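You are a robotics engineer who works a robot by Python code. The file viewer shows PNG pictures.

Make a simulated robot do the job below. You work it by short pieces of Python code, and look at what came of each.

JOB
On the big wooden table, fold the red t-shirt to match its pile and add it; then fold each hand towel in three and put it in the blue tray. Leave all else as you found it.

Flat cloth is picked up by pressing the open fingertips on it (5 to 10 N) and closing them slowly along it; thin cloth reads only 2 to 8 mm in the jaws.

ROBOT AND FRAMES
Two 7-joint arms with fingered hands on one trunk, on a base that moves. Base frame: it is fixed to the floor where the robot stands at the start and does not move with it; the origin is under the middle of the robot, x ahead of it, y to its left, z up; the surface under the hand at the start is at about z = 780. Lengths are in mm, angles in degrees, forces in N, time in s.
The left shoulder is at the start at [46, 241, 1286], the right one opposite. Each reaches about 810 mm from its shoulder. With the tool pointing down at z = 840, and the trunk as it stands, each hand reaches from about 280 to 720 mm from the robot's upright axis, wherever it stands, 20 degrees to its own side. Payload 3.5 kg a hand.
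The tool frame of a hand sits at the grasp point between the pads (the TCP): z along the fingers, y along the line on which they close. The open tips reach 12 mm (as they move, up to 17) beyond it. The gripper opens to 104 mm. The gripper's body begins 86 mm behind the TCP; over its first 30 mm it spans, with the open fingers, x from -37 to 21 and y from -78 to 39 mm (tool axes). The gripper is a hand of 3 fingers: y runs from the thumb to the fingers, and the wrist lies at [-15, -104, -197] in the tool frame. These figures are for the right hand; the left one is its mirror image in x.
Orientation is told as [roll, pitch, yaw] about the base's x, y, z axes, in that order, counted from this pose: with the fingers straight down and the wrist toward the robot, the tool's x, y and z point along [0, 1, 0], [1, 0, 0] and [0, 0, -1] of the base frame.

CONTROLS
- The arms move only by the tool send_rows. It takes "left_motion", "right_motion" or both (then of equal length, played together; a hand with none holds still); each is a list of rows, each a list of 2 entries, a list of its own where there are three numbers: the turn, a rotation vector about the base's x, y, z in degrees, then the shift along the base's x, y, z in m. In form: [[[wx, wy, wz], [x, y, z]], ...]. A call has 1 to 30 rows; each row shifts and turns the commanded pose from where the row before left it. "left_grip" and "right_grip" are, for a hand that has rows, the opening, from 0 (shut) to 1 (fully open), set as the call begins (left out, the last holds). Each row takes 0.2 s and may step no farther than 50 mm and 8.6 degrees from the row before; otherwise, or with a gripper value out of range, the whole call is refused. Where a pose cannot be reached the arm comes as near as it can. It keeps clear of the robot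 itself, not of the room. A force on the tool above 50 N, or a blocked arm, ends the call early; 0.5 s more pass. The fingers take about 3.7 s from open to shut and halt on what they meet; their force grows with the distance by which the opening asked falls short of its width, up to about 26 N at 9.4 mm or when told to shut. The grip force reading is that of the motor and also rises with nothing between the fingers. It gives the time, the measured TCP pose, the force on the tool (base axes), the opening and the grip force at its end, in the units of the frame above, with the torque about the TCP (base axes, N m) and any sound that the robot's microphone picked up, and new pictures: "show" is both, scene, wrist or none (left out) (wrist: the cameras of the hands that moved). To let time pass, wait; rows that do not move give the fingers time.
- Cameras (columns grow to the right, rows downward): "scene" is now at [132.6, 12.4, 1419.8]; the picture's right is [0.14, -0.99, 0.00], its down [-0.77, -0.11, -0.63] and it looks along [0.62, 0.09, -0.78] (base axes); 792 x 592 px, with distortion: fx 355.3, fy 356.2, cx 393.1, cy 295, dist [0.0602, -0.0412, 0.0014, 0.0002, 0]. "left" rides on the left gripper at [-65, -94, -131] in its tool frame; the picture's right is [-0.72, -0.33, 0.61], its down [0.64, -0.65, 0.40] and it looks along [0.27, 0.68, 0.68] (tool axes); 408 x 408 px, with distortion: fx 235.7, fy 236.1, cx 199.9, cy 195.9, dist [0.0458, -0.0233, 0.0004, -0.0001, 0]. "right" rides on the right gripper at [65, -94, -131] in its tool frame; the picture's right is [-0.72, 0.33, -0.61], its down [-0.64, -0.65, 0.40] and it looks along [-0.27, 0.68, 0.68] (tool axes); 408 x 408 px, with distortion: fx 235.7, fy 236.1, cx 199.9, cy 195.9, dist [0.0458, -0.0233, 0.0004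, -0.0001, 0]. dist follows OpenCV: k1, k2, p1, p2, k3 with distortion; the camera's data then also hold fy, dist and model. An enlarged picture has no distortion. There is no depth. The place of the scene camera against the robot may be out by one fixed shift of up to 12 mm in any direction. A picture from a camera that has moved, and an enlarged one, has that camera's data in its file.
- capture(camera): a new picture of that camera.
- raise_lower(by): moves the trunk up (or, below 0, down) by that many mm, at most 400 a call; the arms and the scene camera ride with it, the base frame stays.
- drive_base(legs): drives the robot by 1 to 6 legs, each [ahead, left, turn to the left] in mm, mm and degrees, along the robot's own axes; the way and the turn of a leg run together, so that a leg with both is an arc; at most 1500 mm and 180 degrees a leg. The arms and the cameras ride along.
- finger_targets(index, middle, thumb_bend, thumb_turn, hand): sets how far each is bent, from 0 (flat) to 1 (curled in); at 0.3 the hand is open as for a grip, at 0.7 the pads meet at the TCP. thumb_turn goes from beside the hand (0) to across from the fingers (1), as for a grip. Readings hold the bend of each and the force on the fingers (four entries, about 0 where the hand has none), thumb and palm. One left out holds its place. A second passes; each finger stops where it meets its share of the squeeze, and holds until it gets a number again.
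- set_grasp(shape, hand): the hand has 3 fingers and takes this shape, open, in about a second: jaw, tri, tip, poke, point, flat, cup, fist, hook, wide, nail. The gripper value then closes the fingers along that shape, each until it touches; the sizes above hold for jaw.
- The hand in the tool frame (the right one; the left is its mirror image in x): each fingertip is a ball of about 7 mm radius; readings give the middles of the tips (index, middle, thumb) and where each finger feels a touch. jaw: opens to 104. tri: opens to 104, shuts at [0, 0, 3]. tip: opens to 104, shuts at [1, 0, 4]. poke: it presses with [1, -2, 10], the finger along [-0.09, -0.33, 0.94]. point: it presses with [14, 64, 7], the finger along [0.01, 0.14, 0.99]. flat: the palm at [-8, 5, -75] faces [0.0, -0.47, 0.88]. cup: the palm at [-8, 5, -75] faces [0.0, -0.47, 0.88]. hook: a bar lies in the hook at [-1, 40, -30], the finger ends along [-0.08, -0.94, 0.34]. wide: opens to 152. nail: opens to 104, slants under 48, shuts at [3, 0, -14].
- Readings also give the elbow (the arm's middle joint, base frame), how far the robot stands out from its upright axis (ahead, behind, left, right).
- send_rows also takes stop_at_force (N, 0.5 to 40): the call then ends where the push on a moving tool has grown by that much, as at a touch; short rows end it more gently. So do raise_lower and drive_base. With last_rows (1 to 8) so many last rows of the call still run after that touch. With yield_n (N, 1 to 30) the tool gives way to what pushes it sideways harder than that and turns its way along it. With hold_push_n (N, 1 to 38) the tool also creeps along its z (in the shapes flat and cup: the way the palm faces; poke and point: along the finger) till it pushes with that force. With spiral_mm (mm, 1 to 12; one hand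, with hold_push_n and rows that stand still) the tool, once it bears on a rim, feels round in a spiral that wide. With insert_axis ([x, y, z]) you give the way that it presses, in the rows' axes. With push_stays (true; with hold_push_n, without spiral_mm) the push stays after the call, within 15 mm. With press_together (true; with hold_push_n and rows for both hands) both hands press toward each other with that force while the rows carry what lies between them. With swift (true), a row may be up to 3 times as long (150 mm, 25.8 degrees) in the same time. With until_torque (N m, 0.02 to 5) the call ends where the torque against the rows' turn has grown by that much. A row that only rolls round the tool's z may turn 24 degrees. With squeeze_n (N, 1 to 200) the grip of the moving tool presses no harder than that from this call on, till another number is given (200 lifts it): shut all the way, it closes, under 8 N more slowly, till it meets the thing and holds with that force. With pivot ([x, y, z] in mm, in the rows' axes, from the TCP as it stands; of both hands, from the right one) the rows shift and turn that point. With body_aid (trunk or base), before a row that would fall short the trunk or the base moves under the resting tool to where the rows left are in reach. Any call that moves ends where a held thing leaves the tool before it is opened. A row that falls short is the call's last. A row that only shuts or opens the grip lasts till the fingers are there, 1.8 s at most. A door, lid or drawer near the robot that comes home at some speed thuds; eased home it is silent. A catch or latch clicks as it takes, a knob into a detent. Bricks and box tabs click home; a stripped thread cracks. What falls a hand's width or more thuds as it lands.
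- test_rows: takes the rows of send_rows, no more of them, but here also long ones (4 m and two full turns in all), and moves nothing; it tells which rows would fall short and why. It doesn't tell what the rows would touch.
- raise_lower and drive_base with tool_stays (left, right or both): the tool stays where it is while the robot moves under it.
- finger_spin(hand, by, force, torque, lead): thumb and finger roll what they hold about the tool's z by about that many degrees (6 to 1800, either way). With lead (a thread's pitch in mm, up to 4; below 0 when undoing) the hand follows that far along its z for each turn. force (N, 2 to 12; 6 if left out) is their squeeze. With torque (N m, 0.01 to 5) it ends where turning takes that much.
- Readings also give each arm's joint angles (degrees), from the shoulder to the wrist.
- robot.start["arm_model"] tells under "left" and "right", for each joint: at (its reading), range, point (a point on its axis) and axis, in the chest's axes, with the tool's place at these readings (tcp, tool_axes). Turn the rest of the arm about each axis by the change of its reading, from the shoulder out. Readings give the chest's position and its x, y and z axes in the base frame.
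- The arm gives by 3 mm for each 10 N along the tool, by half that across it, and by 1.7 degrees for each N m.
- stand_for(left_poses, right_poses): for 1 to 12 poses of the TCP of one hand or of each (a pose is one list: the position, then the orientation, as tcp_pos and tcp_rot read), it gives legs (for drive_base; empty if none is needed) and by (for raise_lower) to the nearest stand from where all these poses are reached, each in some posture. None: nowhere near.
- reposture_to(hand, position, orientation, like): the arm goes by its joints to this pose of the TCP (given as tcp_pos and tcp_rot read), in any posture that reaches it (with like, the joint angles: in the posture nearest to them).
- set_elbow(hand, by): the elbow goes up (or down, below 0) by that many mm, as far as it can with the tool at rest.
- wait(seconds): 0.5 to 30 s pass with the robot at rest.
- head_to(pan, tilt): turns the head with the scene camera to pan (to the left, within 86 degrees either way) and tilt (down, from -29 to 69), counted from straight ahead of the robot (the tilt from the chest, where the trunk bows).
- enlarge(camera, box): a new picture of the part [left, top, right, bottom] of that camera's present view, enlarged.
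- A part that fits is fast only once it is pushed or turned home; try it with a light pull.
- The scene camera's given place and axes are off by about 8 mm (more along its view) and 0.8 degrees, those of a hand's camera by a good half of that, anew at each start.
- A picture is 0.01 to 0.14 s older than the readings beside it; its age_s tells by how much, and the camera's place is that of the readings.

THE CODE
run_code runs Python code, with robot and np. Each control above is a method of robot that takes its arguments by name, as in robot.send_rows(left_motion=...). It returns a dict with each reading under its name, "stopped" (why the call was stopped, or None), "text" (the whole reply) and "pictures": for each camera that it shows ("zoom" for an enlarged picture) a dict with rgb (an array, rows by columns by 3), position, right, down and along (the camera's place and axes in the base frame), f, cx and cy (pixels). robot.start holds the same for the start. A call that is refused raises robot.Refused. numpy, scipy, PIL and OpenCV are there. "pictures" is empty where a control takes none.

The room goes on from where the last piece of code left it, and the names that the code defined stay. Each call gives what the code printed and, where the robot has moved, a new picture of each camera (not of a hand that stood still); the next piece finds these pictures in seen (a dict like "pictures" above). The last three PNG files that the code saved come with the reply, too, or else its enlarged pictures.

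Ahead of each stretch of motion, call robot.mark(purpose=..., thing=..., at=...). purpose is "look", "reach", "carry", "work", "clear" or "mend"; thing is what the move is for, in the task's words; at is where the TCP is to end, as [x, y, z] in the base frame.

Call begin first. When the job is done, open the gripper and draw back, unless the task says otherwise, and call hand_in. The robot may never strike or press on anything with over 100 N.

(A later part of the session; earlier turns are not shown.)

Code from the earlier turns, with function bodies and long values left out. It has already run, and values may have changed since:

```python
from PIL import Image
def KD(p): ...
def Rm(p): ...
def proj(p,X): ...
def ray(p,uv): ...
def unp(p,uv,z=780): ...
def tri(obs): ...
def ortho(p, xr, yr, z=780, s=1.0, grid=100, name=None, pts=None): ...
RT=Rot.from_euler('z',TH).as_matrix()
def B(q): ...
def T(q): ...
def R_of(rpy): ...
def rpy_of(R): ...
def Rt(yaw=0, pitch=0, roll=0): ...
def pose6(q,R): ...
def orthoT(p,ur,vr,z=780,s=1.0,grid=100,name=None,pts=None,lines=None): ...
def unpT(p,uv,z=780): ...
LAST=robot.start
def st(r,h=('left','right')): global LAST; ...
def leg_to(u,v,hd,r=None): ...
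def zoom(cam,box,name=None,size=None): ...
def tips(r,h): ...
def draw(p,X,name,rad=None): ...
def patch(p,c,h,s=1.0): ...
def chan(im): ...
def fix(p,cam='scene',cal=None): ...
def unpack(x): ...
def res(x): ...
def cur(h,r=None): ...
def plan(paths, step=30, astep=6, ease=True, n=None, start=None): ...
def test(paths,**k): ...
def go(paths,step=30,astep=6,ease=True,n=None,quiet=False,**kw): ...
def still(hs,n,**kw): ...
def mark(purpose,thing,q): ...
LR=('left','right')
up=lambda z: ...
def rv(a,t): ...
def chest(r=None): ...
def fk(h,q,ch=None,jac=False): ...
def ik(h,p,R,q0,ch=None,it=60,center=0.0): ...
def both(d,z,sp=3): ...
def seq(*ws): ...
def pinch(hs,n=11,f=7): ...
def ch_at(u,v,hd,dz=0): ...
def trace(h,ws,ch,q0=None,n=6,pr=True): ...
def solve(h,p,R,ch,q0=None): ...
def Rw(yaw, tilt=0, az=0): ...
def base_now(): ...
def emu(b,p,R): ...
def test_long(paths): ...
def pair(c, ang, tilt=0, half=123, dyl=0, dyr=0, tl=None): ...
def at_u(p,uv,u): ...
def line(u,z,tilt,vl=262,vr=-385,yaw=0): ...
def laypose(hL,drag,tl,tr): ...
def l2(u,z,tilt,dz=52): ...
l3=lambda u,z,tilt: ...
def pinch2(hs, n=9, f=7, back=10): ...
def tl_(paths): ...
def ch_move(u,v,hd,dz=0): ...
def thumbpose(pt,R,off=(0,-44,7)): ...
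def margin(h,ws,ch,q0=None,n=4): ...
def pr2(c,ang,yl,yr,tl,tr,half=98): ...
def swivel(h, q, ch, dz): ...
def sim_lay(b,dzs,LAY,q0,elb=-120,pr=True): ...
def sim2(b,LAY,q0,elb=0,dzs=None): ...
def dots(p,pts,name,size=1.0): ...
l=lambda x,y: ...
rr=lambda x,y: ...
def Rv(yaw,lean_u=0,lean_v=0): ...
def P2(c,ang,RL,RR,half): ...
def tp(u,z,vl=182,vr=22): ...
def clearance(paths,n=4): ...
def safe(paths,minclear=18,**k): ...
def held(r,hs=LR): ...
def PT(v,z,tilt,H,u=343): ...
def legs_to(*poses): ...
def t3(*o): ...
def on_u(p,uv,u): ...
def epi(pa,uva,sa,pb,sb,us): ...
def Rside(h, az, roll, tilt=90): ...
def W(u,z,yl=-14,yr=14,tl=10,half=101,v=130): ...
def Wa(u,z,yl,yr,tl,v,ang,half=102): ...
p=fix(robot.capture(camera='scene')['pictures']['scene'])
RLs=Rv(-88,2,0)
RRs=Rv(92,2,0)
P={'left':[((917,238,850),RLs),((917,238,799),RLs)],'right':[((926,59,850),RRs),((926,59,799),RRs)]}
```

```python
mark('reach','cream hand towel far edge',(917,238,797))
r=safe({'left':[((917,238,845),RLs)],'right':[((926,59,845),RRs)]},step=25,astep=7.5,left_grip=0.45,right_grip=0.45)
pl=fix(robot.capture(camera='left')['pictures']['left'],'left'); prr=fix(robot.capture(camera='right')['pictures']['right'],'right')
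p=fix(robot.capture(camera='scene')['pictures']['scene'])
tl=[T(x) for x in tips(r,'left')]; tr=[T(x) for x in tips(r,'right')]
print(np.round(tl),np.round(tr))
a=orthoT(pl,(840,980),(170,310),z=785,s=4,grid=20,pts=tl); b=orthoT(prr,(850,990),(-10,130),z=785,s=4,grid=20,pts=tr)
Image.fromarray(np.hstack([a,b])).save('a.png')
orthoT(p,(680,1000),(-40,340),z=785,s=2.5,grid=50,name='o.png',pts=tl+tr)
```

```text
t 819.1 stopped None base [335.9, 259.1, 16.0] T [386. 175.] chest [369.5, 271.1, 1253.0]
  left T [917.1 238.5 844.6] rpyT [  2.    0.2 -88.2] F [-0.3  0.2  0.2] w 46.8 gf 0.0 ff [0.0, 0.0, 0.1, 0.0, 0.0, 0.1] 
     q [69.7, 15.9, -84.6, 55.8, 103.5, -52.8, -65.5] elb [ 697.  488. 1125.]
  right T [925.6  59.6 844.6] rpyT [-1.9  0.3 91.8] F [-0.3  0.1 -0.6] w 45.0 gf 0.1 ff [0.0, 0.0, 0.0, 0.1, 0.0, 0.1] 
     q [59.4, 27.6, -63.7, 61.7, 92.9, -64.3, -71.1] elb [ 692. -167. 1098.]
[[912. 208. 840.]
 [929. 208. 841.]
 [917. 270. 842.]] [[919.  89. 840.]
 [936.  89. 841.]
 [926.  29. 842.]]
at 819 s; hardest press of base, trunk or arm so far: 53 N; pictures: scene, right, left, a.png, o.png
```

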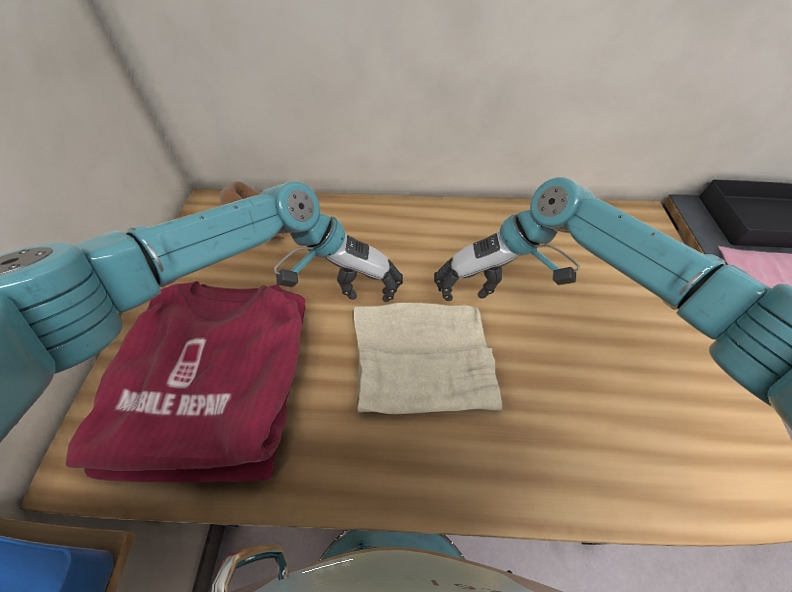

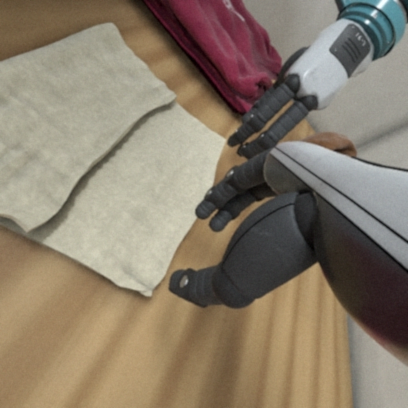

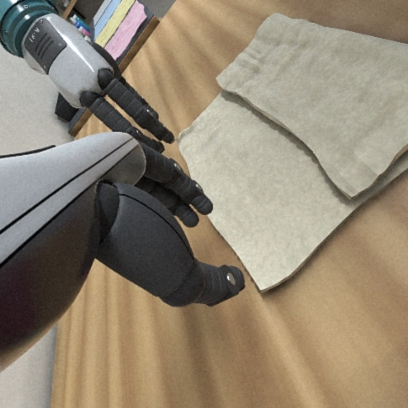

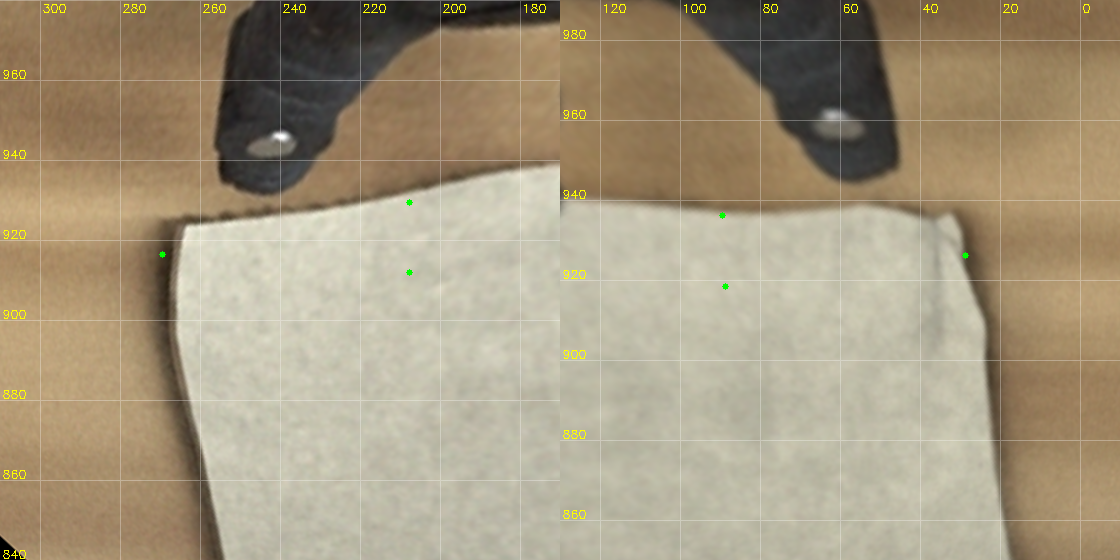

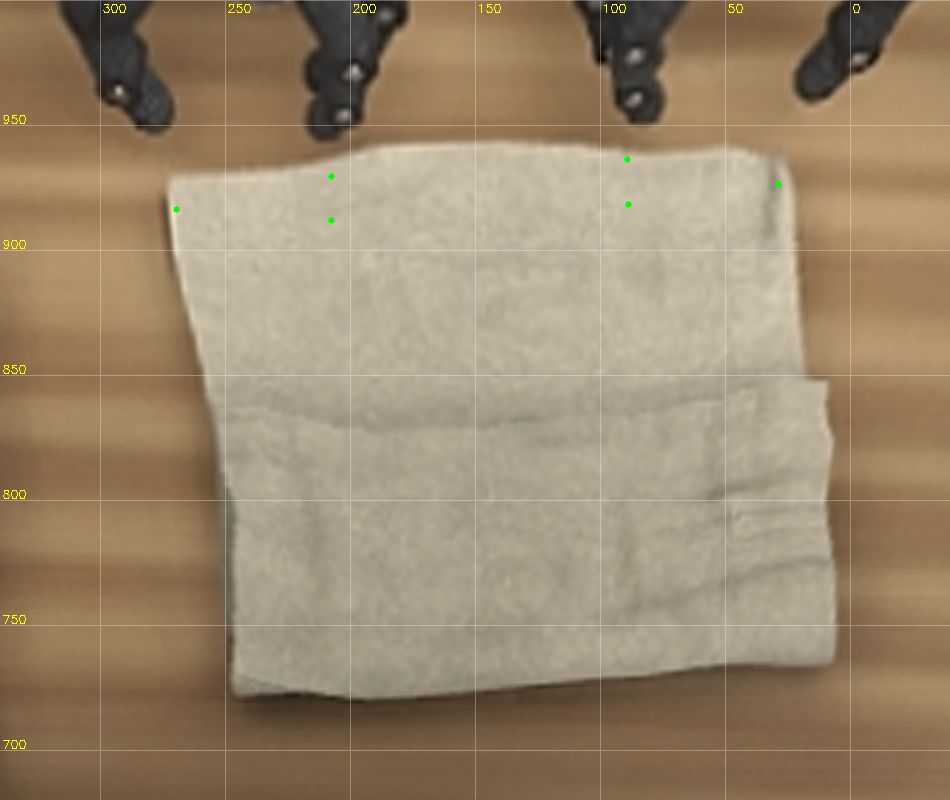

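```python
r=safe({'left':[((912,230,815),RLs),((912,230,800),RLs)],'right':[((922,65,815),RRs),((922,65,800),RRs)]},step=18)
r=pinch(LR,11,8)
print([r[h+'_fingertips'] for h in LR])
mark('work','cream hand towel',(760,215,831))
r=safe({'left':[((900,230,835),Rv(-88,6,0))],'right':[((910,63,835),Rv(92,6,0))]},step=15)
print(held(r))
```

```text
t 820.3 stopped None base [335.9, 259.1, 16.0] T [386. 175.] chest [369.6, 270.8, 1253.0]
  left T [911.8 229.5 800.1] rpyT [  1.8   0.1 -88.2] F [0.5 0.4 0. ] w 46.8 gf 0.1 ff [0.0, 0.1, 0.1, 0.0, 0.1, 0.0] 
     q [64.9, 10.9, -83.0, 46.6, 103.6, -51.2, -72.3] elb [ 691.  461. 1101.]
  right T [922.3  64.6 799.8] rpyT [-1.9  0.3 92.3] F [-0.1  0.3 -1.1] w 45.0 gf 0.1 ff [0.1, 0.0, 0.1, 0.0, 0.0, 0.1] 
     q [56.5, 23.1, -63.2, 53.1, 92.7, -61.8, -78.1] elb [ 689. -144. 1081.]
t 821.5 stopped None base [335.9, 259.1, 16.0] T [386. 175.] chest [368.0, 270.7, 1253.2]
  left T [911.9 228.8 795. ] rpyT [  2.   -0.2 -88.2] F [0.9 1.4 7.9] w 46.8 gf 0.1 ff [0.0, 0.0, 0.1, 0.0, 0.0, 0.0] 
     q [64.2, 9.8, -82.2, 44.2, 104.0, -51.3, -74.3] elb [ 689.  456. 1098.]
  right T [922.3  65.2 793.6] rpyT [-2.1 -0.1 92.3] F [-1.4 -0.3  9.9] w 46.8 gf 0.0 ff [0.0, 0.0, 0.0, 0.0, 0.0, 0.0] 
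     q [56.0, 22.1, -62.7, 50.8, 93.1, -61.5, -80.2] elb [ 689. -139. 1078.]
t 827.3 stopped None base [335.9, 259.1, 16.0] T [386. 175.] chest [368.4, 270.9, 1253.1]
  left T [912.1 228.  795.2] rpyT [  2.   -0.3 -88.2] F [ 0.1 -1.4  7.5] w 3.7 gf 25.8 ff [0.1, 0.0, 0.1, 0.0, 0.0, 0.0] 
     q [64.1, 9.8, -82.1, 44.4, 103.8, -51.2, -74.2] elb [ 689.  456. 1098.]
  right T [922.5  67.5 793. ] rpyT [-2.3 -0.4 92.3] F [-0.1  3.3  8.2] w 8.1 gf 26.1 ff [0.0, 0.0, 0.0, 0.0, 0.0, 0.0] 
     q [55.8, 22.0, -62.5, 50.9, 93.2, -61.2, -80.4] elb [ 688. -139. 1077.]
[[[-5.9, 20.2, 3.0], [10.6, 15.8, 3.8], [0.1, 4.8, 2.4]], [[5.5, 19.7, 3.0], [-10.8, 15.8, 3.0], [-0.1, 5.5, 1.3]]]
t 828.7 stopped None base [335.9, 259.1, 16.0] T [386. 175.] chest [369.6, 271.0, 1253.0]
  left T [900.1 231.1 830.8] rpyT [  5.9  -0.3 -87.7] F [ 0.4 -2.6 -0.2] w 3.4 gf 26.0 ff [0.0, 0.0, 0.1, 0.0, 0.1, 0.0] 
     q [66.7, 19.7, -85.2, 65.8, 95.9, -46.0, -59.2] elb [ 686.  507. 1113.]
  right T [909.8  60.7 831.1] rpyT [-5.7  0.5 92. ] F [-0.2  2.6 -0.7] w 7.8 gf 25.9 ff [0.0, 0.1, 0.1, 0.1, 0.0, 0.0] 
     q [54.8, 31.2, -62.9, 70.6, 88.2, -59.4, -68.5] elb [ 674. -184. 1085.]
  !! left off by 4.4 []
  !! right off by 4.5 []
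True
at 829 s; hardest press of base, trunk or arm so far: 53 N; pictures: scene, right, left
```

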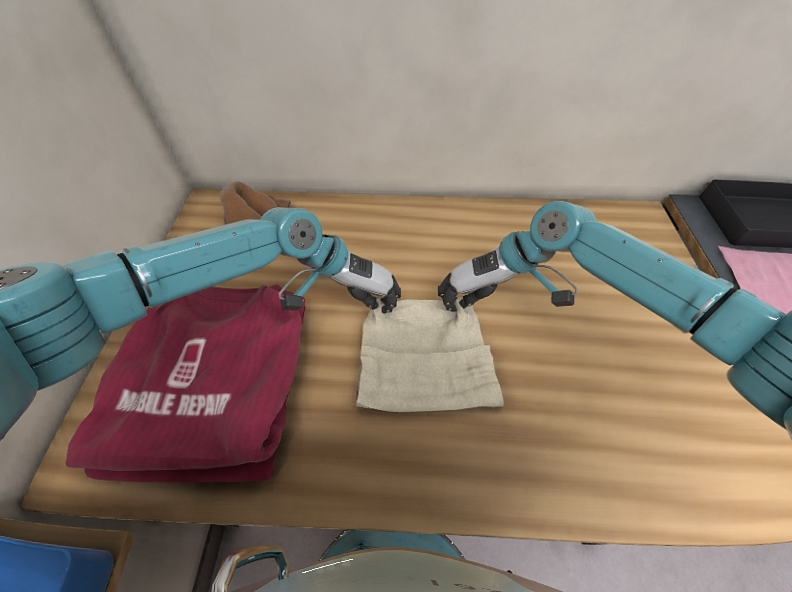

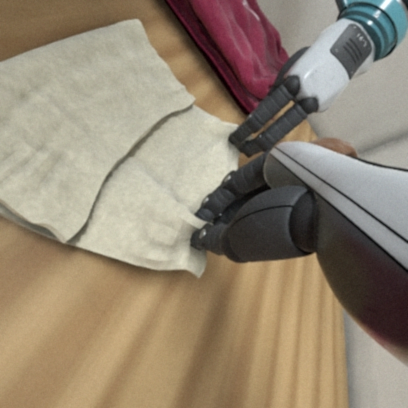

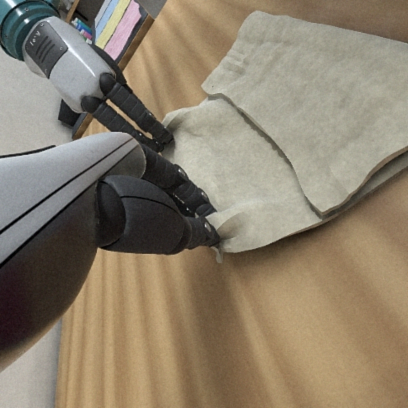

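```python
def F2(u,z,v,lean,half=83,ang=3): return P2((u,v,z),ang,Rv(-88,lean,0),Rv(92,lean,0),half)
P=seq(F2(862,874,142,18),F2(808,870,136,28),F2(767,831,131,47))
t=robot.test_rows(**plan(P,step=20))['text']; print(t[:200],clearance(P))
r=safe(P,step=20)
p=fix(robot.capture(camera='scene')['pictures']['scene'])
orthoT(p,(680,960),(-40,320),z=795,s=2.5,grid=50,name='o.png')
```

```text
every row is in reach
left fingertips at the last pose, as now bent (base frame): [[696.0, 365.0, 825.0], [707.0, 371.0, 836.0], [696.0, 379.0, 829.0]]
right fingertips at the last pose, as now bent ( (1, 'left', 'tray', array([ 551.,  537., 1010.]))
Traceback (most recent call last):
  File "code227", line 4, in <module>
    r=safe(P,step=20)
  File "code177", line 20, in safe
    if c[0]<minclear: raise RuntimeError('clearance %s'%(c,))
                      ^^^^^^^^^^^^^^^^^^^^^^^^^^^^^^^^^^^^^^^
RuntimeError: clearance (1, 'left', 'tray', array([ 551.,  537., 1010.]))
at 829 s; hardest press of base, trunk or arm so far: 53 N; pictures: scene
```

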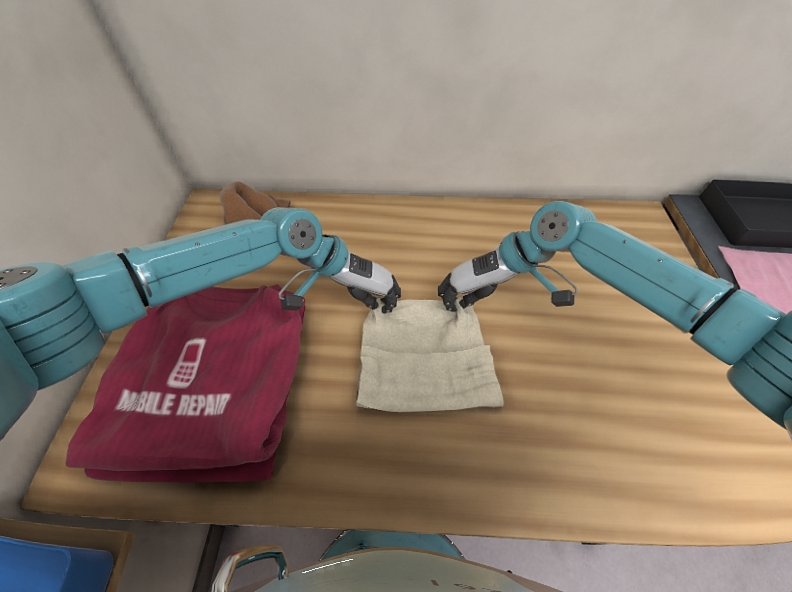

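```python
r=st(robot.set_elbow(hand='left',by=75),['left'])
t=robot.test_rows(**plan(P,step=20))['text']; print(t[:100],clearance(P))
r=safe(P,step=20,minclear=25)
p=fix(robot.capture(camera='scene')['pictures']['scene'])
orthoT(p,(680,960),(-40,320),z=795,s=2.5,grid=50,name='o.png')
```

```text
t 830.0 stopped None base [335.9, 259.1, 16.0] T [386. 175.] chest [369.5, 270.8, 1253.8]
  left T [900.2 230.9 831. ] rpyT [  5.9  -0.4 -87.7] F [ 0.2 -2.1  0.2] w 3.4 gf 26.3 ff [0.0, 0.0, 0.1, 0.1, 0.0, 0.1] 
     q [85.3, 15.4, -121.4, 65.7, 137.7, -28.2, -74.2] elb [ 717.  490. 1185.]
every row is in reach
left fingertips at the last pose, as now bent (base frame): [[696.0, 365.0, 82 (78, 'left', 'pile', array([626., 319., 974.]))
t 832.8 stopped None base [335.9, 259.1, 16.0] T [386. 175.] chest [369.5, 270.9, 1253.7]
  left T [762.5 214.  830.9] rpyT [ 47.1  -1.1 -88.7] F [-1.  -0.9 -0.9] w 3.4 gf 25.9 ff [0.0, 0.0, 0.1, 0.0, 0.0, 0.0] 
     q [85.5, 13.4, -146.1, 116.5, 153.5, 61.4, -115.3] elb [ 716.  487. 1178.]
  right T [770.5  48.1 830.1] rpyT [-47.    1.5  91.2] F [ 0.4  0.3 -1. ] w 7.8 gf 25.6 ff [0.0, 0.0, 0.0, 0.0, 0.1, 0.1] 
     q [9.9, 52.7, -54.2, 122.4, 4.5, -27.4, -28.0] elb [ 497. -285. 1053.]
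at 833 s; hardest press of base, trunk or arm so far: 53 N; pictures: scene, right, left, o.png
```

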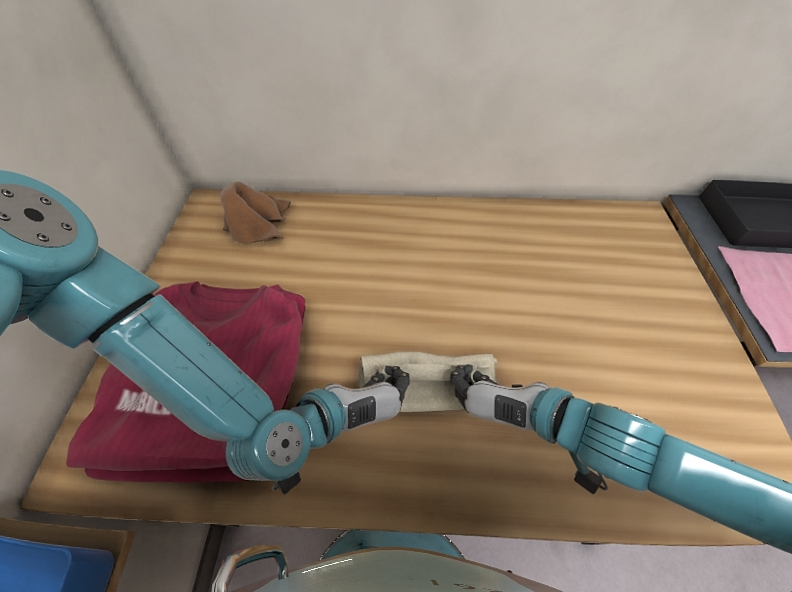

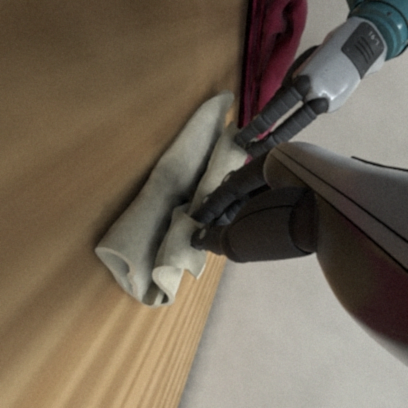

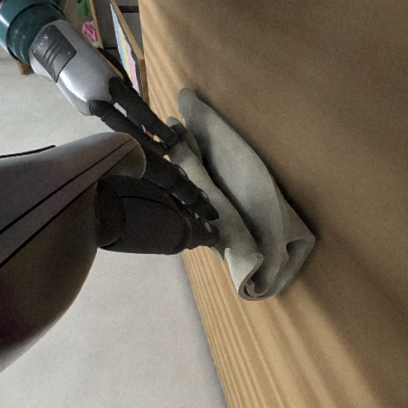

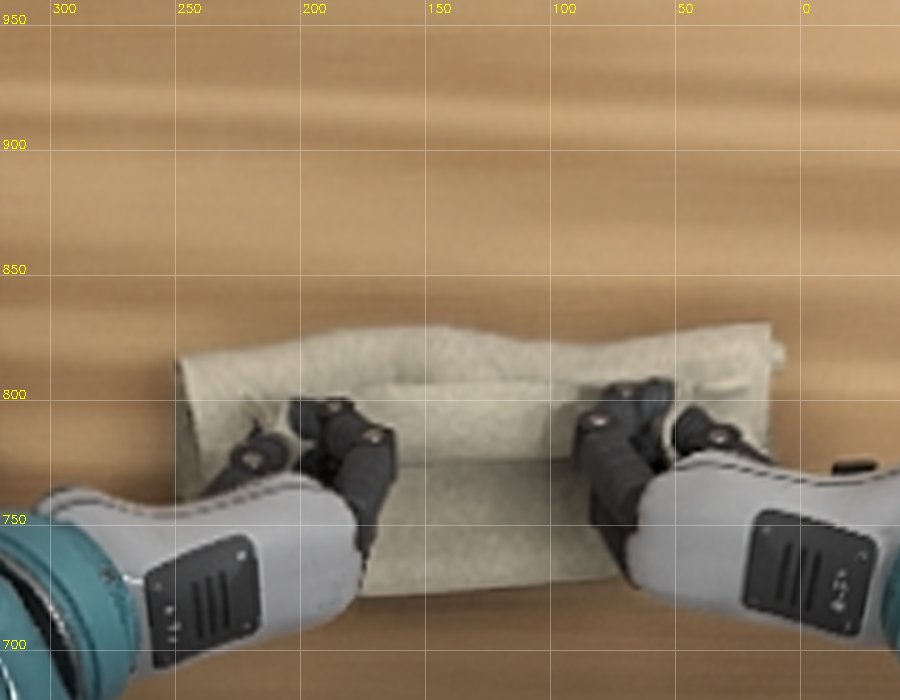

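```python
zl=fix(zoom('left',[190,180,330,320],'zl.png',2),'left')
zr=fix(zoom('right',[85,180,225,320],'zr.png',2),'right')
c=proj(p,np.array([B([780,130,800])]))[0]
zs=fix(zoom('scene',[c[0]-85,c[1]-60,c[0]+85,c[1]+60],'zs.png',1.4))
```

```text
at 833 s; hardest press of base, trunk or arm so far: 53 N; pictures: zl.png, zr.png, zs.png
```

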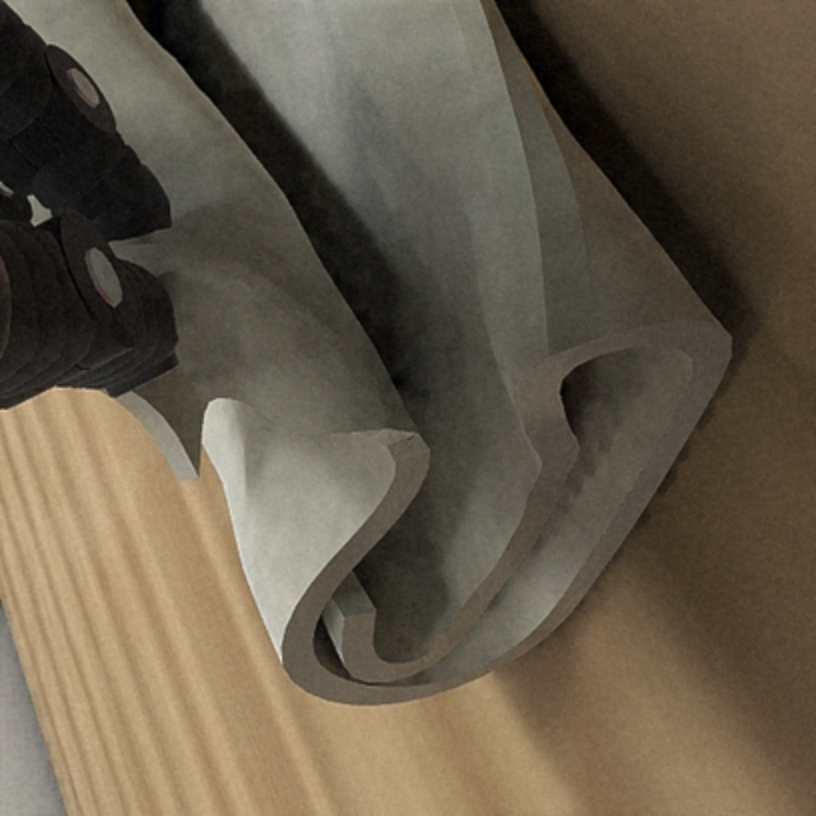

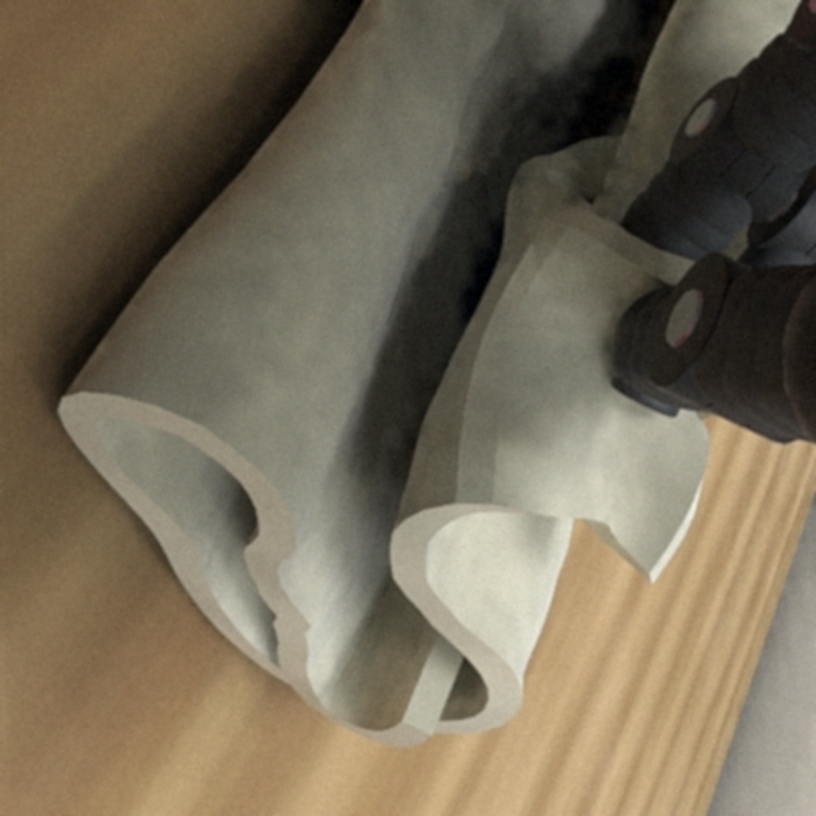

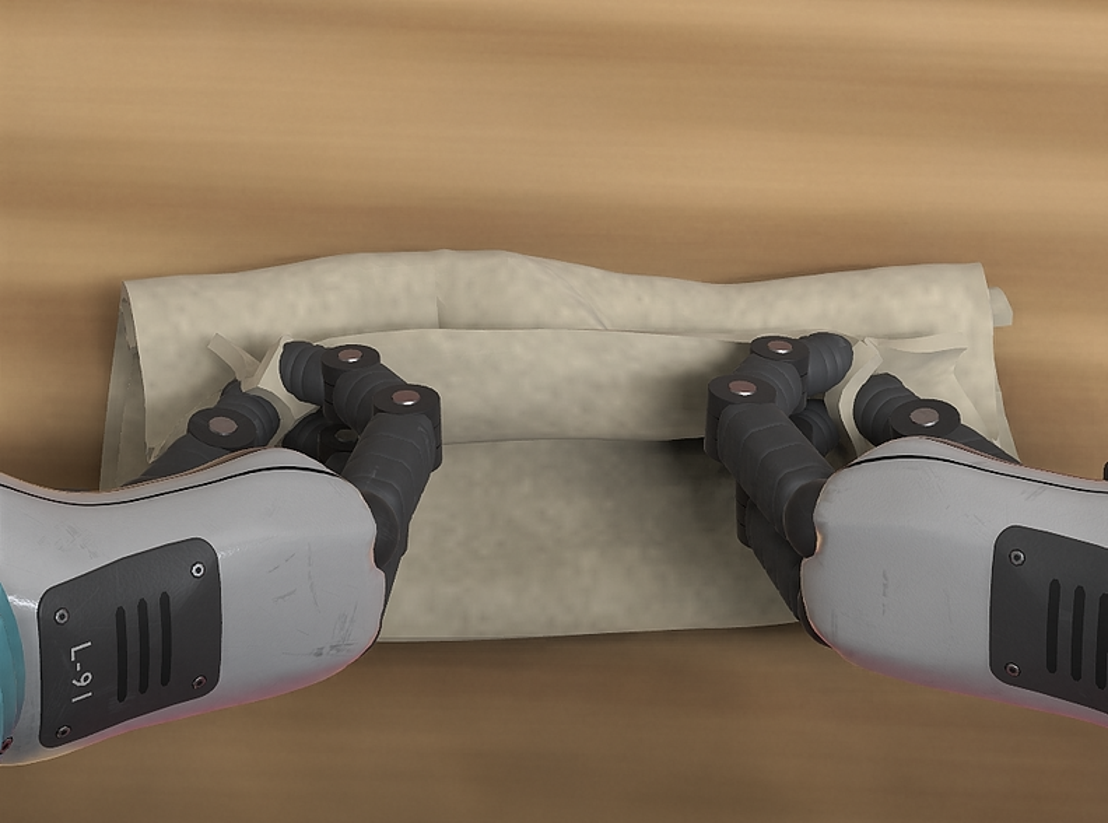

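```python
for lean,u,z in ((58,767,836),(65,767,838),(72,768,840)):
    P=seq(F2(u,z,131,lean))
    t=robot.test_rows(**plan(P,step=20))['text']; print(lean,t[:160].split('\n')[0],clearance(P)); trace('left',P['left'],chest()); trace('right',P['right'],chest())
```

```text
58 every row is in reach (56, 'left', 'pile', array([601., 319., 950.]))
    left [763. 214. 836.] err 0 q [  75.   19. -140.  115.  143.   67. -128.] elb [ 690.  515. 1129.]
    right [771.  48. 836.] err 0 q [ -2.  48. -45. 121. -13. -20. -27.] elb [ 454. -272. 1034.]
65 every row is in reach (41, 'left', 'pile', array([589., 319., 932.]))
    left [763. 214. 838.] err 0 q [  68.   22. -136.  112.  135.   69. -134.] elb [ 671.  526. 1101.]
    right [771.  48. 838.] err 0 q [-10.  43. -38. 118. -24. -13. -28.] elb [ 422. -254. 1021.]
72 every row is in reach (27, 'left', 'pile', array([580., 319., 912.]))
    left [764. 214. 840.] err 0 q [  64.   22. -136.  109.  128.   73. -136.] elb [ 661.  523. 1085.]
    right [772.  48. 840.] err 0 q [-17.  35. -30. 115. -33.  -4. -30.] elb [ 388. -227. 1007.]
at 833 s; hardest press of base, trunk or arm so far: 53 N; pictures: scene
```

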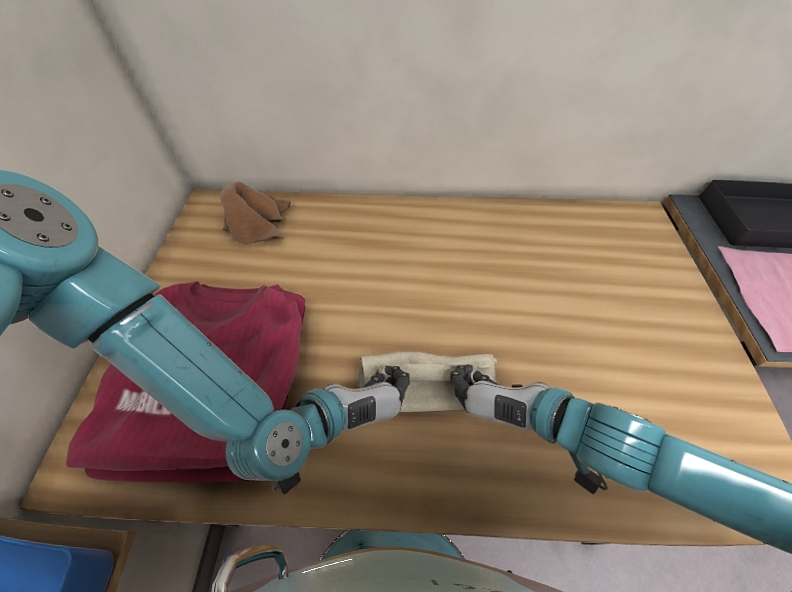

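```python
r=safe(seq(F2(771,838,131,62)),step=20)
mark('clear','cream hand towel',(735,220,880))
r=still(LR,5,left_grip=0.45,right_grip=0.45)
P=seq(F2(742,850,131,60,half=86),F2(728,885,131,48,half=90))
t=robot.test_rows(**plan(P,step=15))['text']; print(t[:160].split('\n')[0],clearance(P))
r=safe(P,step=15)
zl=fix(zoom('left',[190,130,400,340],'zl.png',2),'left')
zr=fix(zoom('right',[10,130,220,340],'zr.png',2),'right')
p=fix(robot.capture(camera='scene')['pictures']['scene'])
orthoT(p,(680,900),(-40,320),z=797,s=2.5,grid=50,name='o.png')
```

```text
t 834.0 stopped None base [335.9, 259.1, 16.0] T [386. 175.] chest [369.7, 271.0, 1252.4]
  left T [766.3 214.2 838.1] rpyT [ 61.8  -1.7 -88.9] F [-1.  -1.2 -1.4] w 3.4 gf 26.1 ff [0.1, 0.0, 0.0, 0.0, 0.1, 0.1] 
     q [73.1, 19.3, -139.5, 113.8, 140.1, 69.7, -129.8] elb [ 687.  515. 1120.]
  right T [775.8  48.  838.5] rpyT [-62.    1.9  91.1] F [ 0.2  0.6 -1.5] w 7.8 gf 25.9 ff [0.1, 0.0, 0.0, 0.0, 0.1, 0.1] 
     q [-5.8, 45.8, -41.6, 119.8, -18.2, -17.0, -28.1] elb [ 441. -265. 1027.]
t 835.9 stopped None base [335.9, 259.1, 16.0] T [386. 175.] chest [369.7, 271.0, 1252.4]
  left T [766.3 214.5 838. ] rpyT [ 61.8  -1.7 -88.9] F [-1.2 -0.1 -1. ] w 46.8 gf 0.0 ff [0.1, 0.0, 0.0, 0.0, 0.0, 0.1] 
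     q [73.1, 19.4, -139.6, 113.7, 140.1, 69.7, -129.7] elb [ 687.  515. 1120.]
  right T [775.8  47.7 838.4] rpyT [-61.9   1.9  91. ] F [ 0.  -0.7 -1.4] w 46.2 gf 0.1 ff [0.0, 0.0, 0.0, 0.0, 0.0, 0.0] 
     q [-5.8, 45.8, -41.6, 119.8, -18.2, -17.1, -28.1] elb [ 441. -265. 1027.]
every row is in reach (53, 'left', 'pile', array([591., 320., 946.]))
t 837.6 stopped None base [335.9, 259.1, 16.0] T [386. 175.] chest [369.6, 270.9, 1252.6]
  left T [723.1 221.3 884.8] rpyT [ 47.8  -1.6 -88.5] F [-0.5  0.3 -1. ] w 46.8 gf 0.0 ff [0.0, 0.1, 0.0, 0.0, 0.1, 0.0] 
     q [74.9, 30.8, -128.7, 132.2, 157.1, 62.8, -142.7] elb [ 671.  567. 1139.]
  right T [731.9  41.3 884.4] rpyT [-48.4   1.5  91.1] F [ 0.8 -0.7 -1.3] w 46.2 gf 0.0 ff [0.0, 0.1, 0.1, 0.0, 0.0, 0.0] 
     q [1.2, 59.1, -48.0, 137.7, -0.1, -34.2, -24.8] elb [ 472. -308. 1077.]
at 838 s; hardest press of base, trunk or arm so far: 53 N; pictures: scene, right, left, zl.png, zr.png, o.png
```

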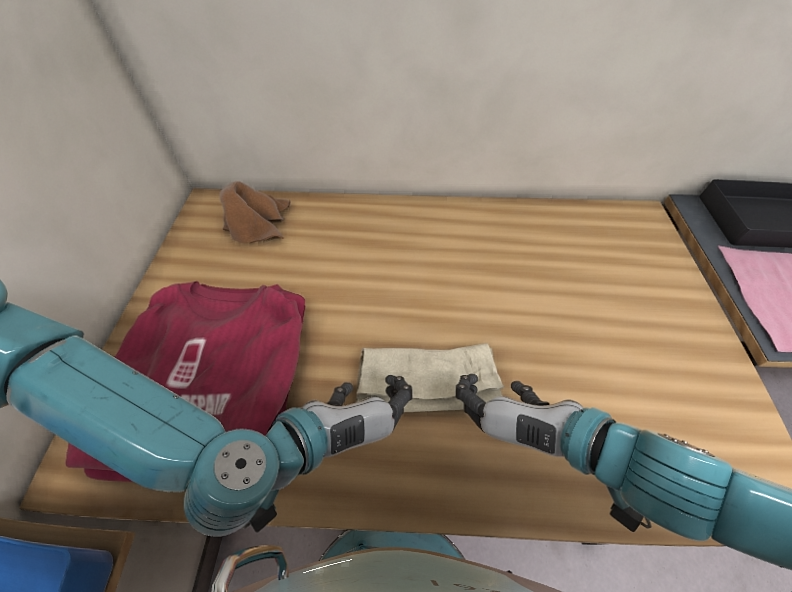

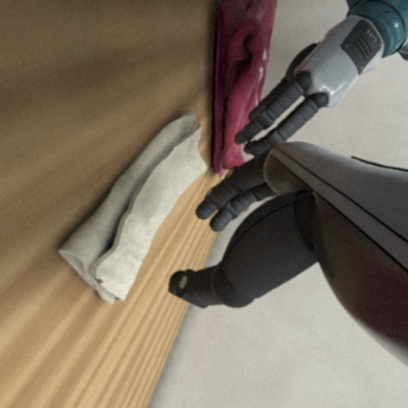

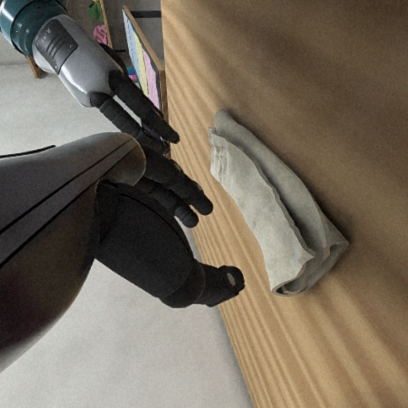

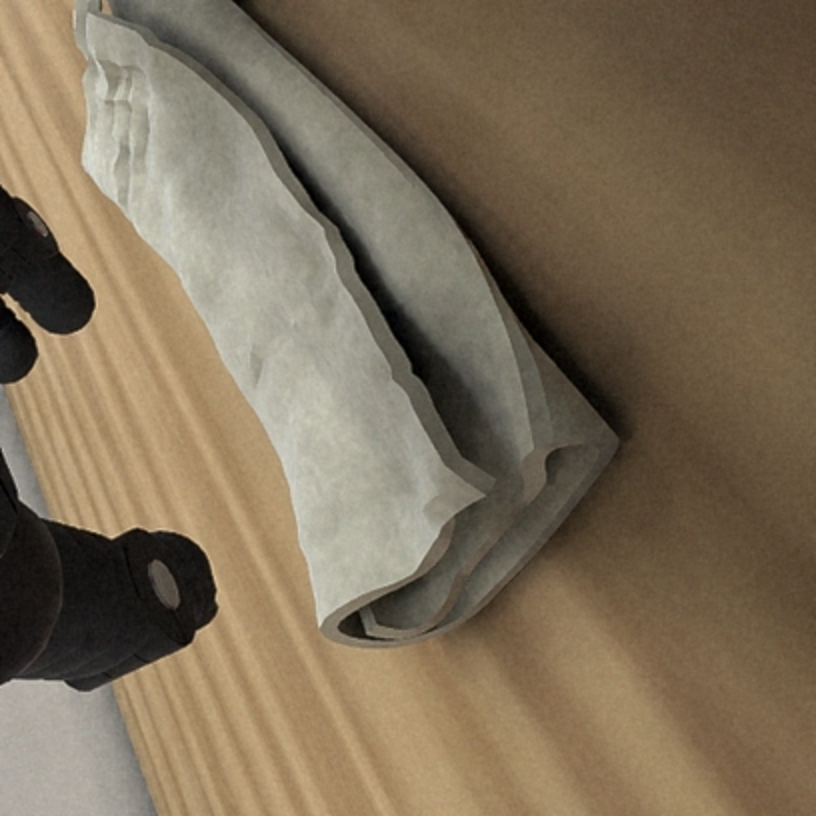

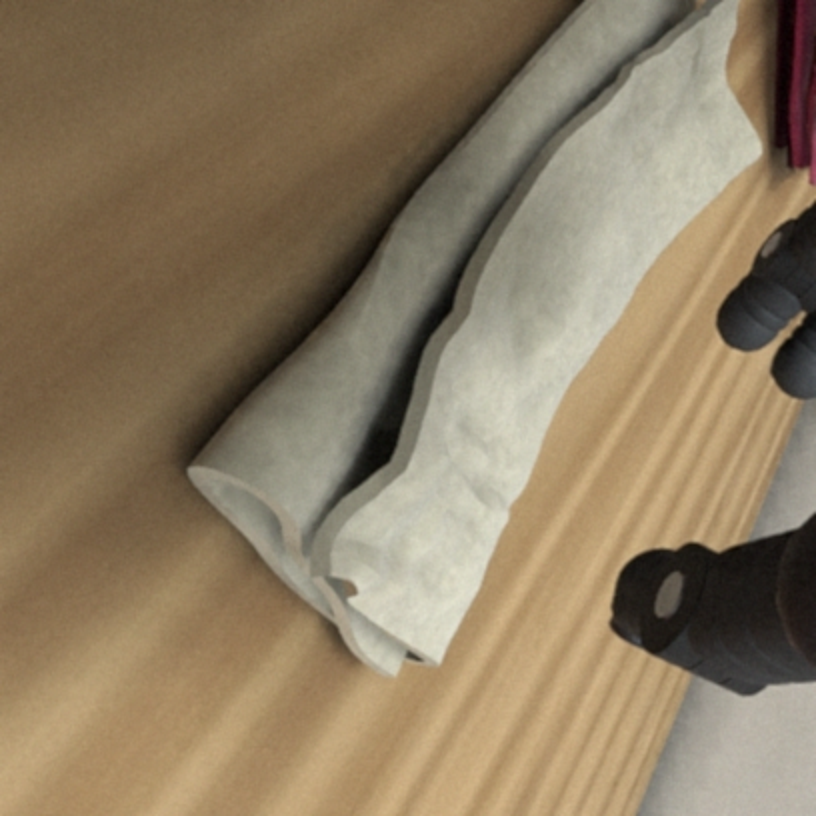

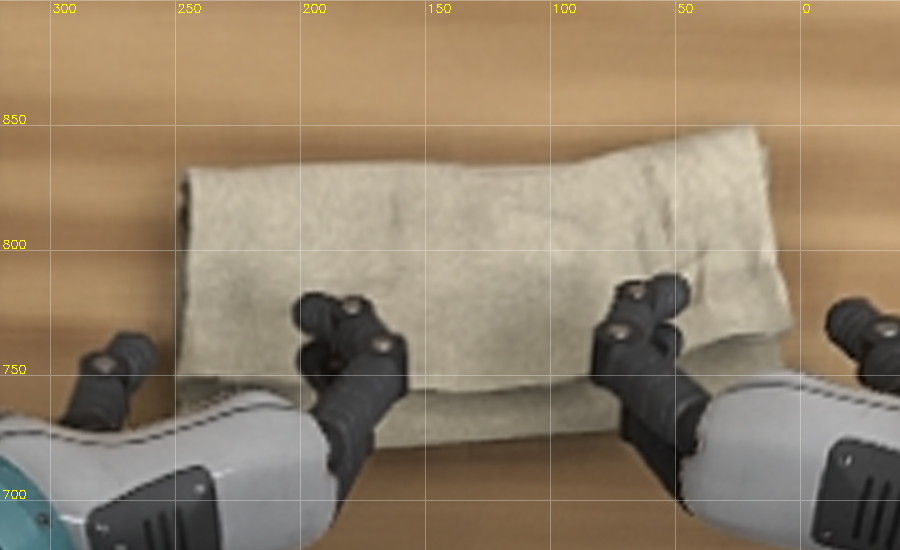

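```python
RLc=Rw(-14,4,0); RRc=Rw(14,4,0)
P={'left':[((741,211,880),RLc)],'right':[((749,46,880),RRc)]}
t=robot.test_rows(**plan(P,step=20,astep=7))['text']; print(t[:500])
ch=chest()
q0=np.array(LAST['left_joint angles'],float)
for z in (900,940):
    q1,e=ik('left',np.array([760,225,z]),RLc,np.array([72,30,-100,125,20,-75,77.]),ch,it=60,center=0) 
    print(z,np.round(q1),e)
    for s in np.linspace(0,1,9):
        pp,R,pts=fk('left',q0+(q1-q0)*s,ch); Rt=RT.T@R
        print('  ',np.round(pp),'z',np.round(Rt[:,2],2),'cam',np.round(pp+Rt@np.array([-65,-94,-131])),'elb',np.round(pts[3]))
```

```text
left hand would fall short: row 5, 6, 9 (row 5: joint 5 at its end (1 is at the shoulder); short by 1.0 mm and 3.0 degrees; another posture of the arm reaches the last pose; with body_aid the robot looks for a place from which the rows are in reach)
left fingertips at the last pose, as now bent (base frame): [[703.0, 369.0, 878.0], [704.0, 386.0, 879.0], [642.0, 376.0, 875.0]]
right fingertips at the last pose, as now bent (base frame): [[743.0, 236.0, 879.0], [752.0, 222.0, 879.0], [691.0, 202.
900 [ 67.  27. -99. 127.  16. -87.  87.] 0.03494967280093259
   [723. 222. 885.] z [ 0.74  0.   -0.67] cam [580. 313. 922.] elb [ 671.  567. 1139.]
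   [680. 136. 932.] z [ 0.55 -0.43 -0.71] cam [561. 262. 948.] elb [ 671.  563. 1136.]
   [611.  94. 969.] z [ 0.21 -0.69 -0.69] cam [535. 250. 980.] elb [ 672.  560. 1133.]
   [548.  95. 973.] z [-0.13 -0.67 -0.73] cam [ 519.  264. 1002.] elb [ 672.  557. 1130.]
   [517. 121. 945.] z [-0.32 -0.44 -0.84] cam [ 519.  279. 1018.] elb [ 672.  554. 1127.]
   [532. 153. 905.] z [-0.33 -0.16 -0.93] cam [ 526.  277. 1027.] elb [ 672.  551. 1123.]
   [587. 179. 874.] z [-0.25  0.05 -0.97] cam [ 541.  253. 1025.] elb [ 672.  548. 1120.]
   [669. 201. 869.] z [-0.14  0.09 -0.99] cam [ 578.  215. 1017.] elb [ 672.  546. 1117.]
   [760. 225. 900.] z [ 0.07  0.   -1.  ] cam [ 644.  185. 1023.] elb [ 671.  543. 1114.]
940 [ 72.  27. -96. 131.  22. -91.  87.] 0.08360332176530422
   [723. 222. 885.] z [ 0.74  0.   -0.67] cam [580. 313. 922.] elb [ 671.  567. 1139.]
   [679. 134. 937.] z [ 0.54 -0.44 -0.72] cam [561. 261. 953.] elb [ 672.  563. 1139.]
   [609.  92. 980.] z [ 0.19 -0.7  -0.69] cam [535. 249. 990.] elb [ 674.  560. 1138.]
   [544.  95. 988.] z [-0.16 -0.67 -0.72] cam [ 521.  264. 1017.] elb [ 675.  557. 1137.]
   [514. 122. 965.] z [-0.34 -0.43 -0.84] cam [ 521.  280. 1037.] elb [ 677.  554. 1136.]
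   [530. 155. 928.] z [-0.33 -0.14 -0.93] cam [ 529.  278. 1050.] elb [ 678.  551. 1136.]
   [587. 181. 902.] z [-0.25  0.06 -0.97] cam [ 543.  254. 1054.] elb [ 679.  548. 1135.]
   [670. 201. 904.] z [-0.14  0.1  -0.99] cam [ 579.  216. 1051.] elb [ 681.  545. 1135.]
   [760. 225. 940.] z [ 0.07  0.   -1.  ] cam [ 644.  185. 1063.] elb [ 682.  543. 1135.]
at 838 s; hardest press of base, trunk or arm so far: 53 N; pictures: scene
```

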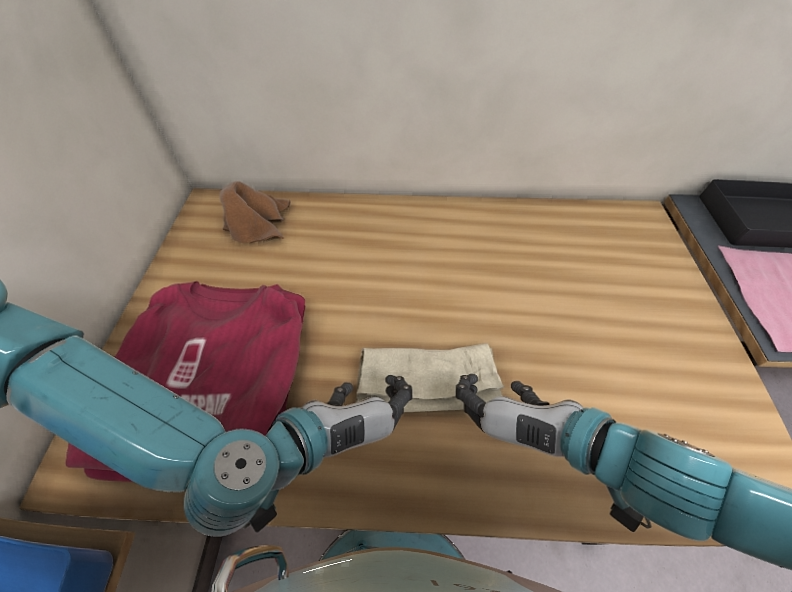

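```python
res=[]
for u in (770,800):
  for lv in (-5,-12,-19,-26):
    for lu in (0,-10):
        A=((u-15,222,895),Rv(-88,22,lv*.8)); Bp=((u,220,895),Rv(-80,lu,lv)); C=((760,213,885),RLc)
        P={'left':[A,Bp,C,((802,236,870),Rw(-13,-18,0))]}
        rows=plan(P,step=40,astep=8)
        if len(rows['left_motion'])>30: continue
        t=robot.test_rows(**rows)['text'].split('\n')[0]
        print(u,lv,lu,len(rows['left_motion']),t[:110])
```

```text
770 -5 0 20 left hand would fall short: row 10, 11, 12, 13, 14, 15, 16, 17 (row 10: joint 3, 5 at its end (1 is at the sho
770 -5 -10 21 left hand would fall short: row 12, 13, 14, 15, 16, 17 (row 12: joint 3, 5 at its end (1 is at the shoulder); 
770 -12 0 20 left hand would fall short: row 12, 13, 14, 15, 16, 17 (row 12: joint 3, 5 at its end (1 is at the shoulder); 
770 -12 -10 21 left hand would fall short: row 13, 14, 15, 16, 17, 18 (row 13: joint 3, 5 at its end (1 is at the shoulder); 
770 -19 0 20 left hand would fall short: row 13, 14, 15, 16, 17 (row 13: joint 3, 5 at its end (1 is at the shoulder); shor
770 -19 -10 22 left hand would fall short: row 15, 16, 17, 18, 19 (row 15: joint 3, 5 at its end (1 is at the shoulder); shor
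770 -26 0 21 left hand would fall short: row 14, 15, 16, 17, 18 (row 14: joint 3, 5 at its end (1 is at the shoulder); shor
770 -26 -10 23 left hand would fall short: row 16, 17, 18, 19, 20 (row 16: joint 3, 5 at its end (1 is at the shoulder); shor
800 -5 0 20 left hand would fall short: row 11, 12, 13, 14, 15, 16, 17 (row 11: joint 3, 5 at its end (1 is at the shoulde
800 -5 -10 21 left hand would fall short: row 12, 13, 14, 15, 16, 17 (row 12: joint 3, 5 at its end (1 is at the shoulder); 
800 -12 0 20 left hand would fall short: row 12, 13, 14, 15, 16, 17 (row 12: joint 3, 5 at its end (1 is at the shoulder); 
800 -12 -10 21 left hand would fall short: row 13, 14, 15, 16, 17, 18 (row 13: joint 3, 5 at its end (1 is at the shoulder); 
800 -19 0 20 left hand would fall short: row 13, 14, 15, 16, 17 (row 13: joint 3, 5 at its end (1 is at the shoulder); shor
800 -19 -10 22 left hand would fall short: row 15, 16, 17, 18, 19 (row 15: joint 3, 5 at its end (1 is at the shoulder); shor
800 -26 0 21 left hand would fall short: row 14, 15, 16, 17, 18 (row 14: joint 3, 5 at its end (1 is at the shoulder); shor
800 -26 -10 23 left hand would fall short: row 16, 17, 18, 19, 20 (row 16: joint 3, 5 at its end (1 is at the shoulder); shor
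at 838 s; hardest press of base, trunk or arm so far: 53 N; pictures: scene
```

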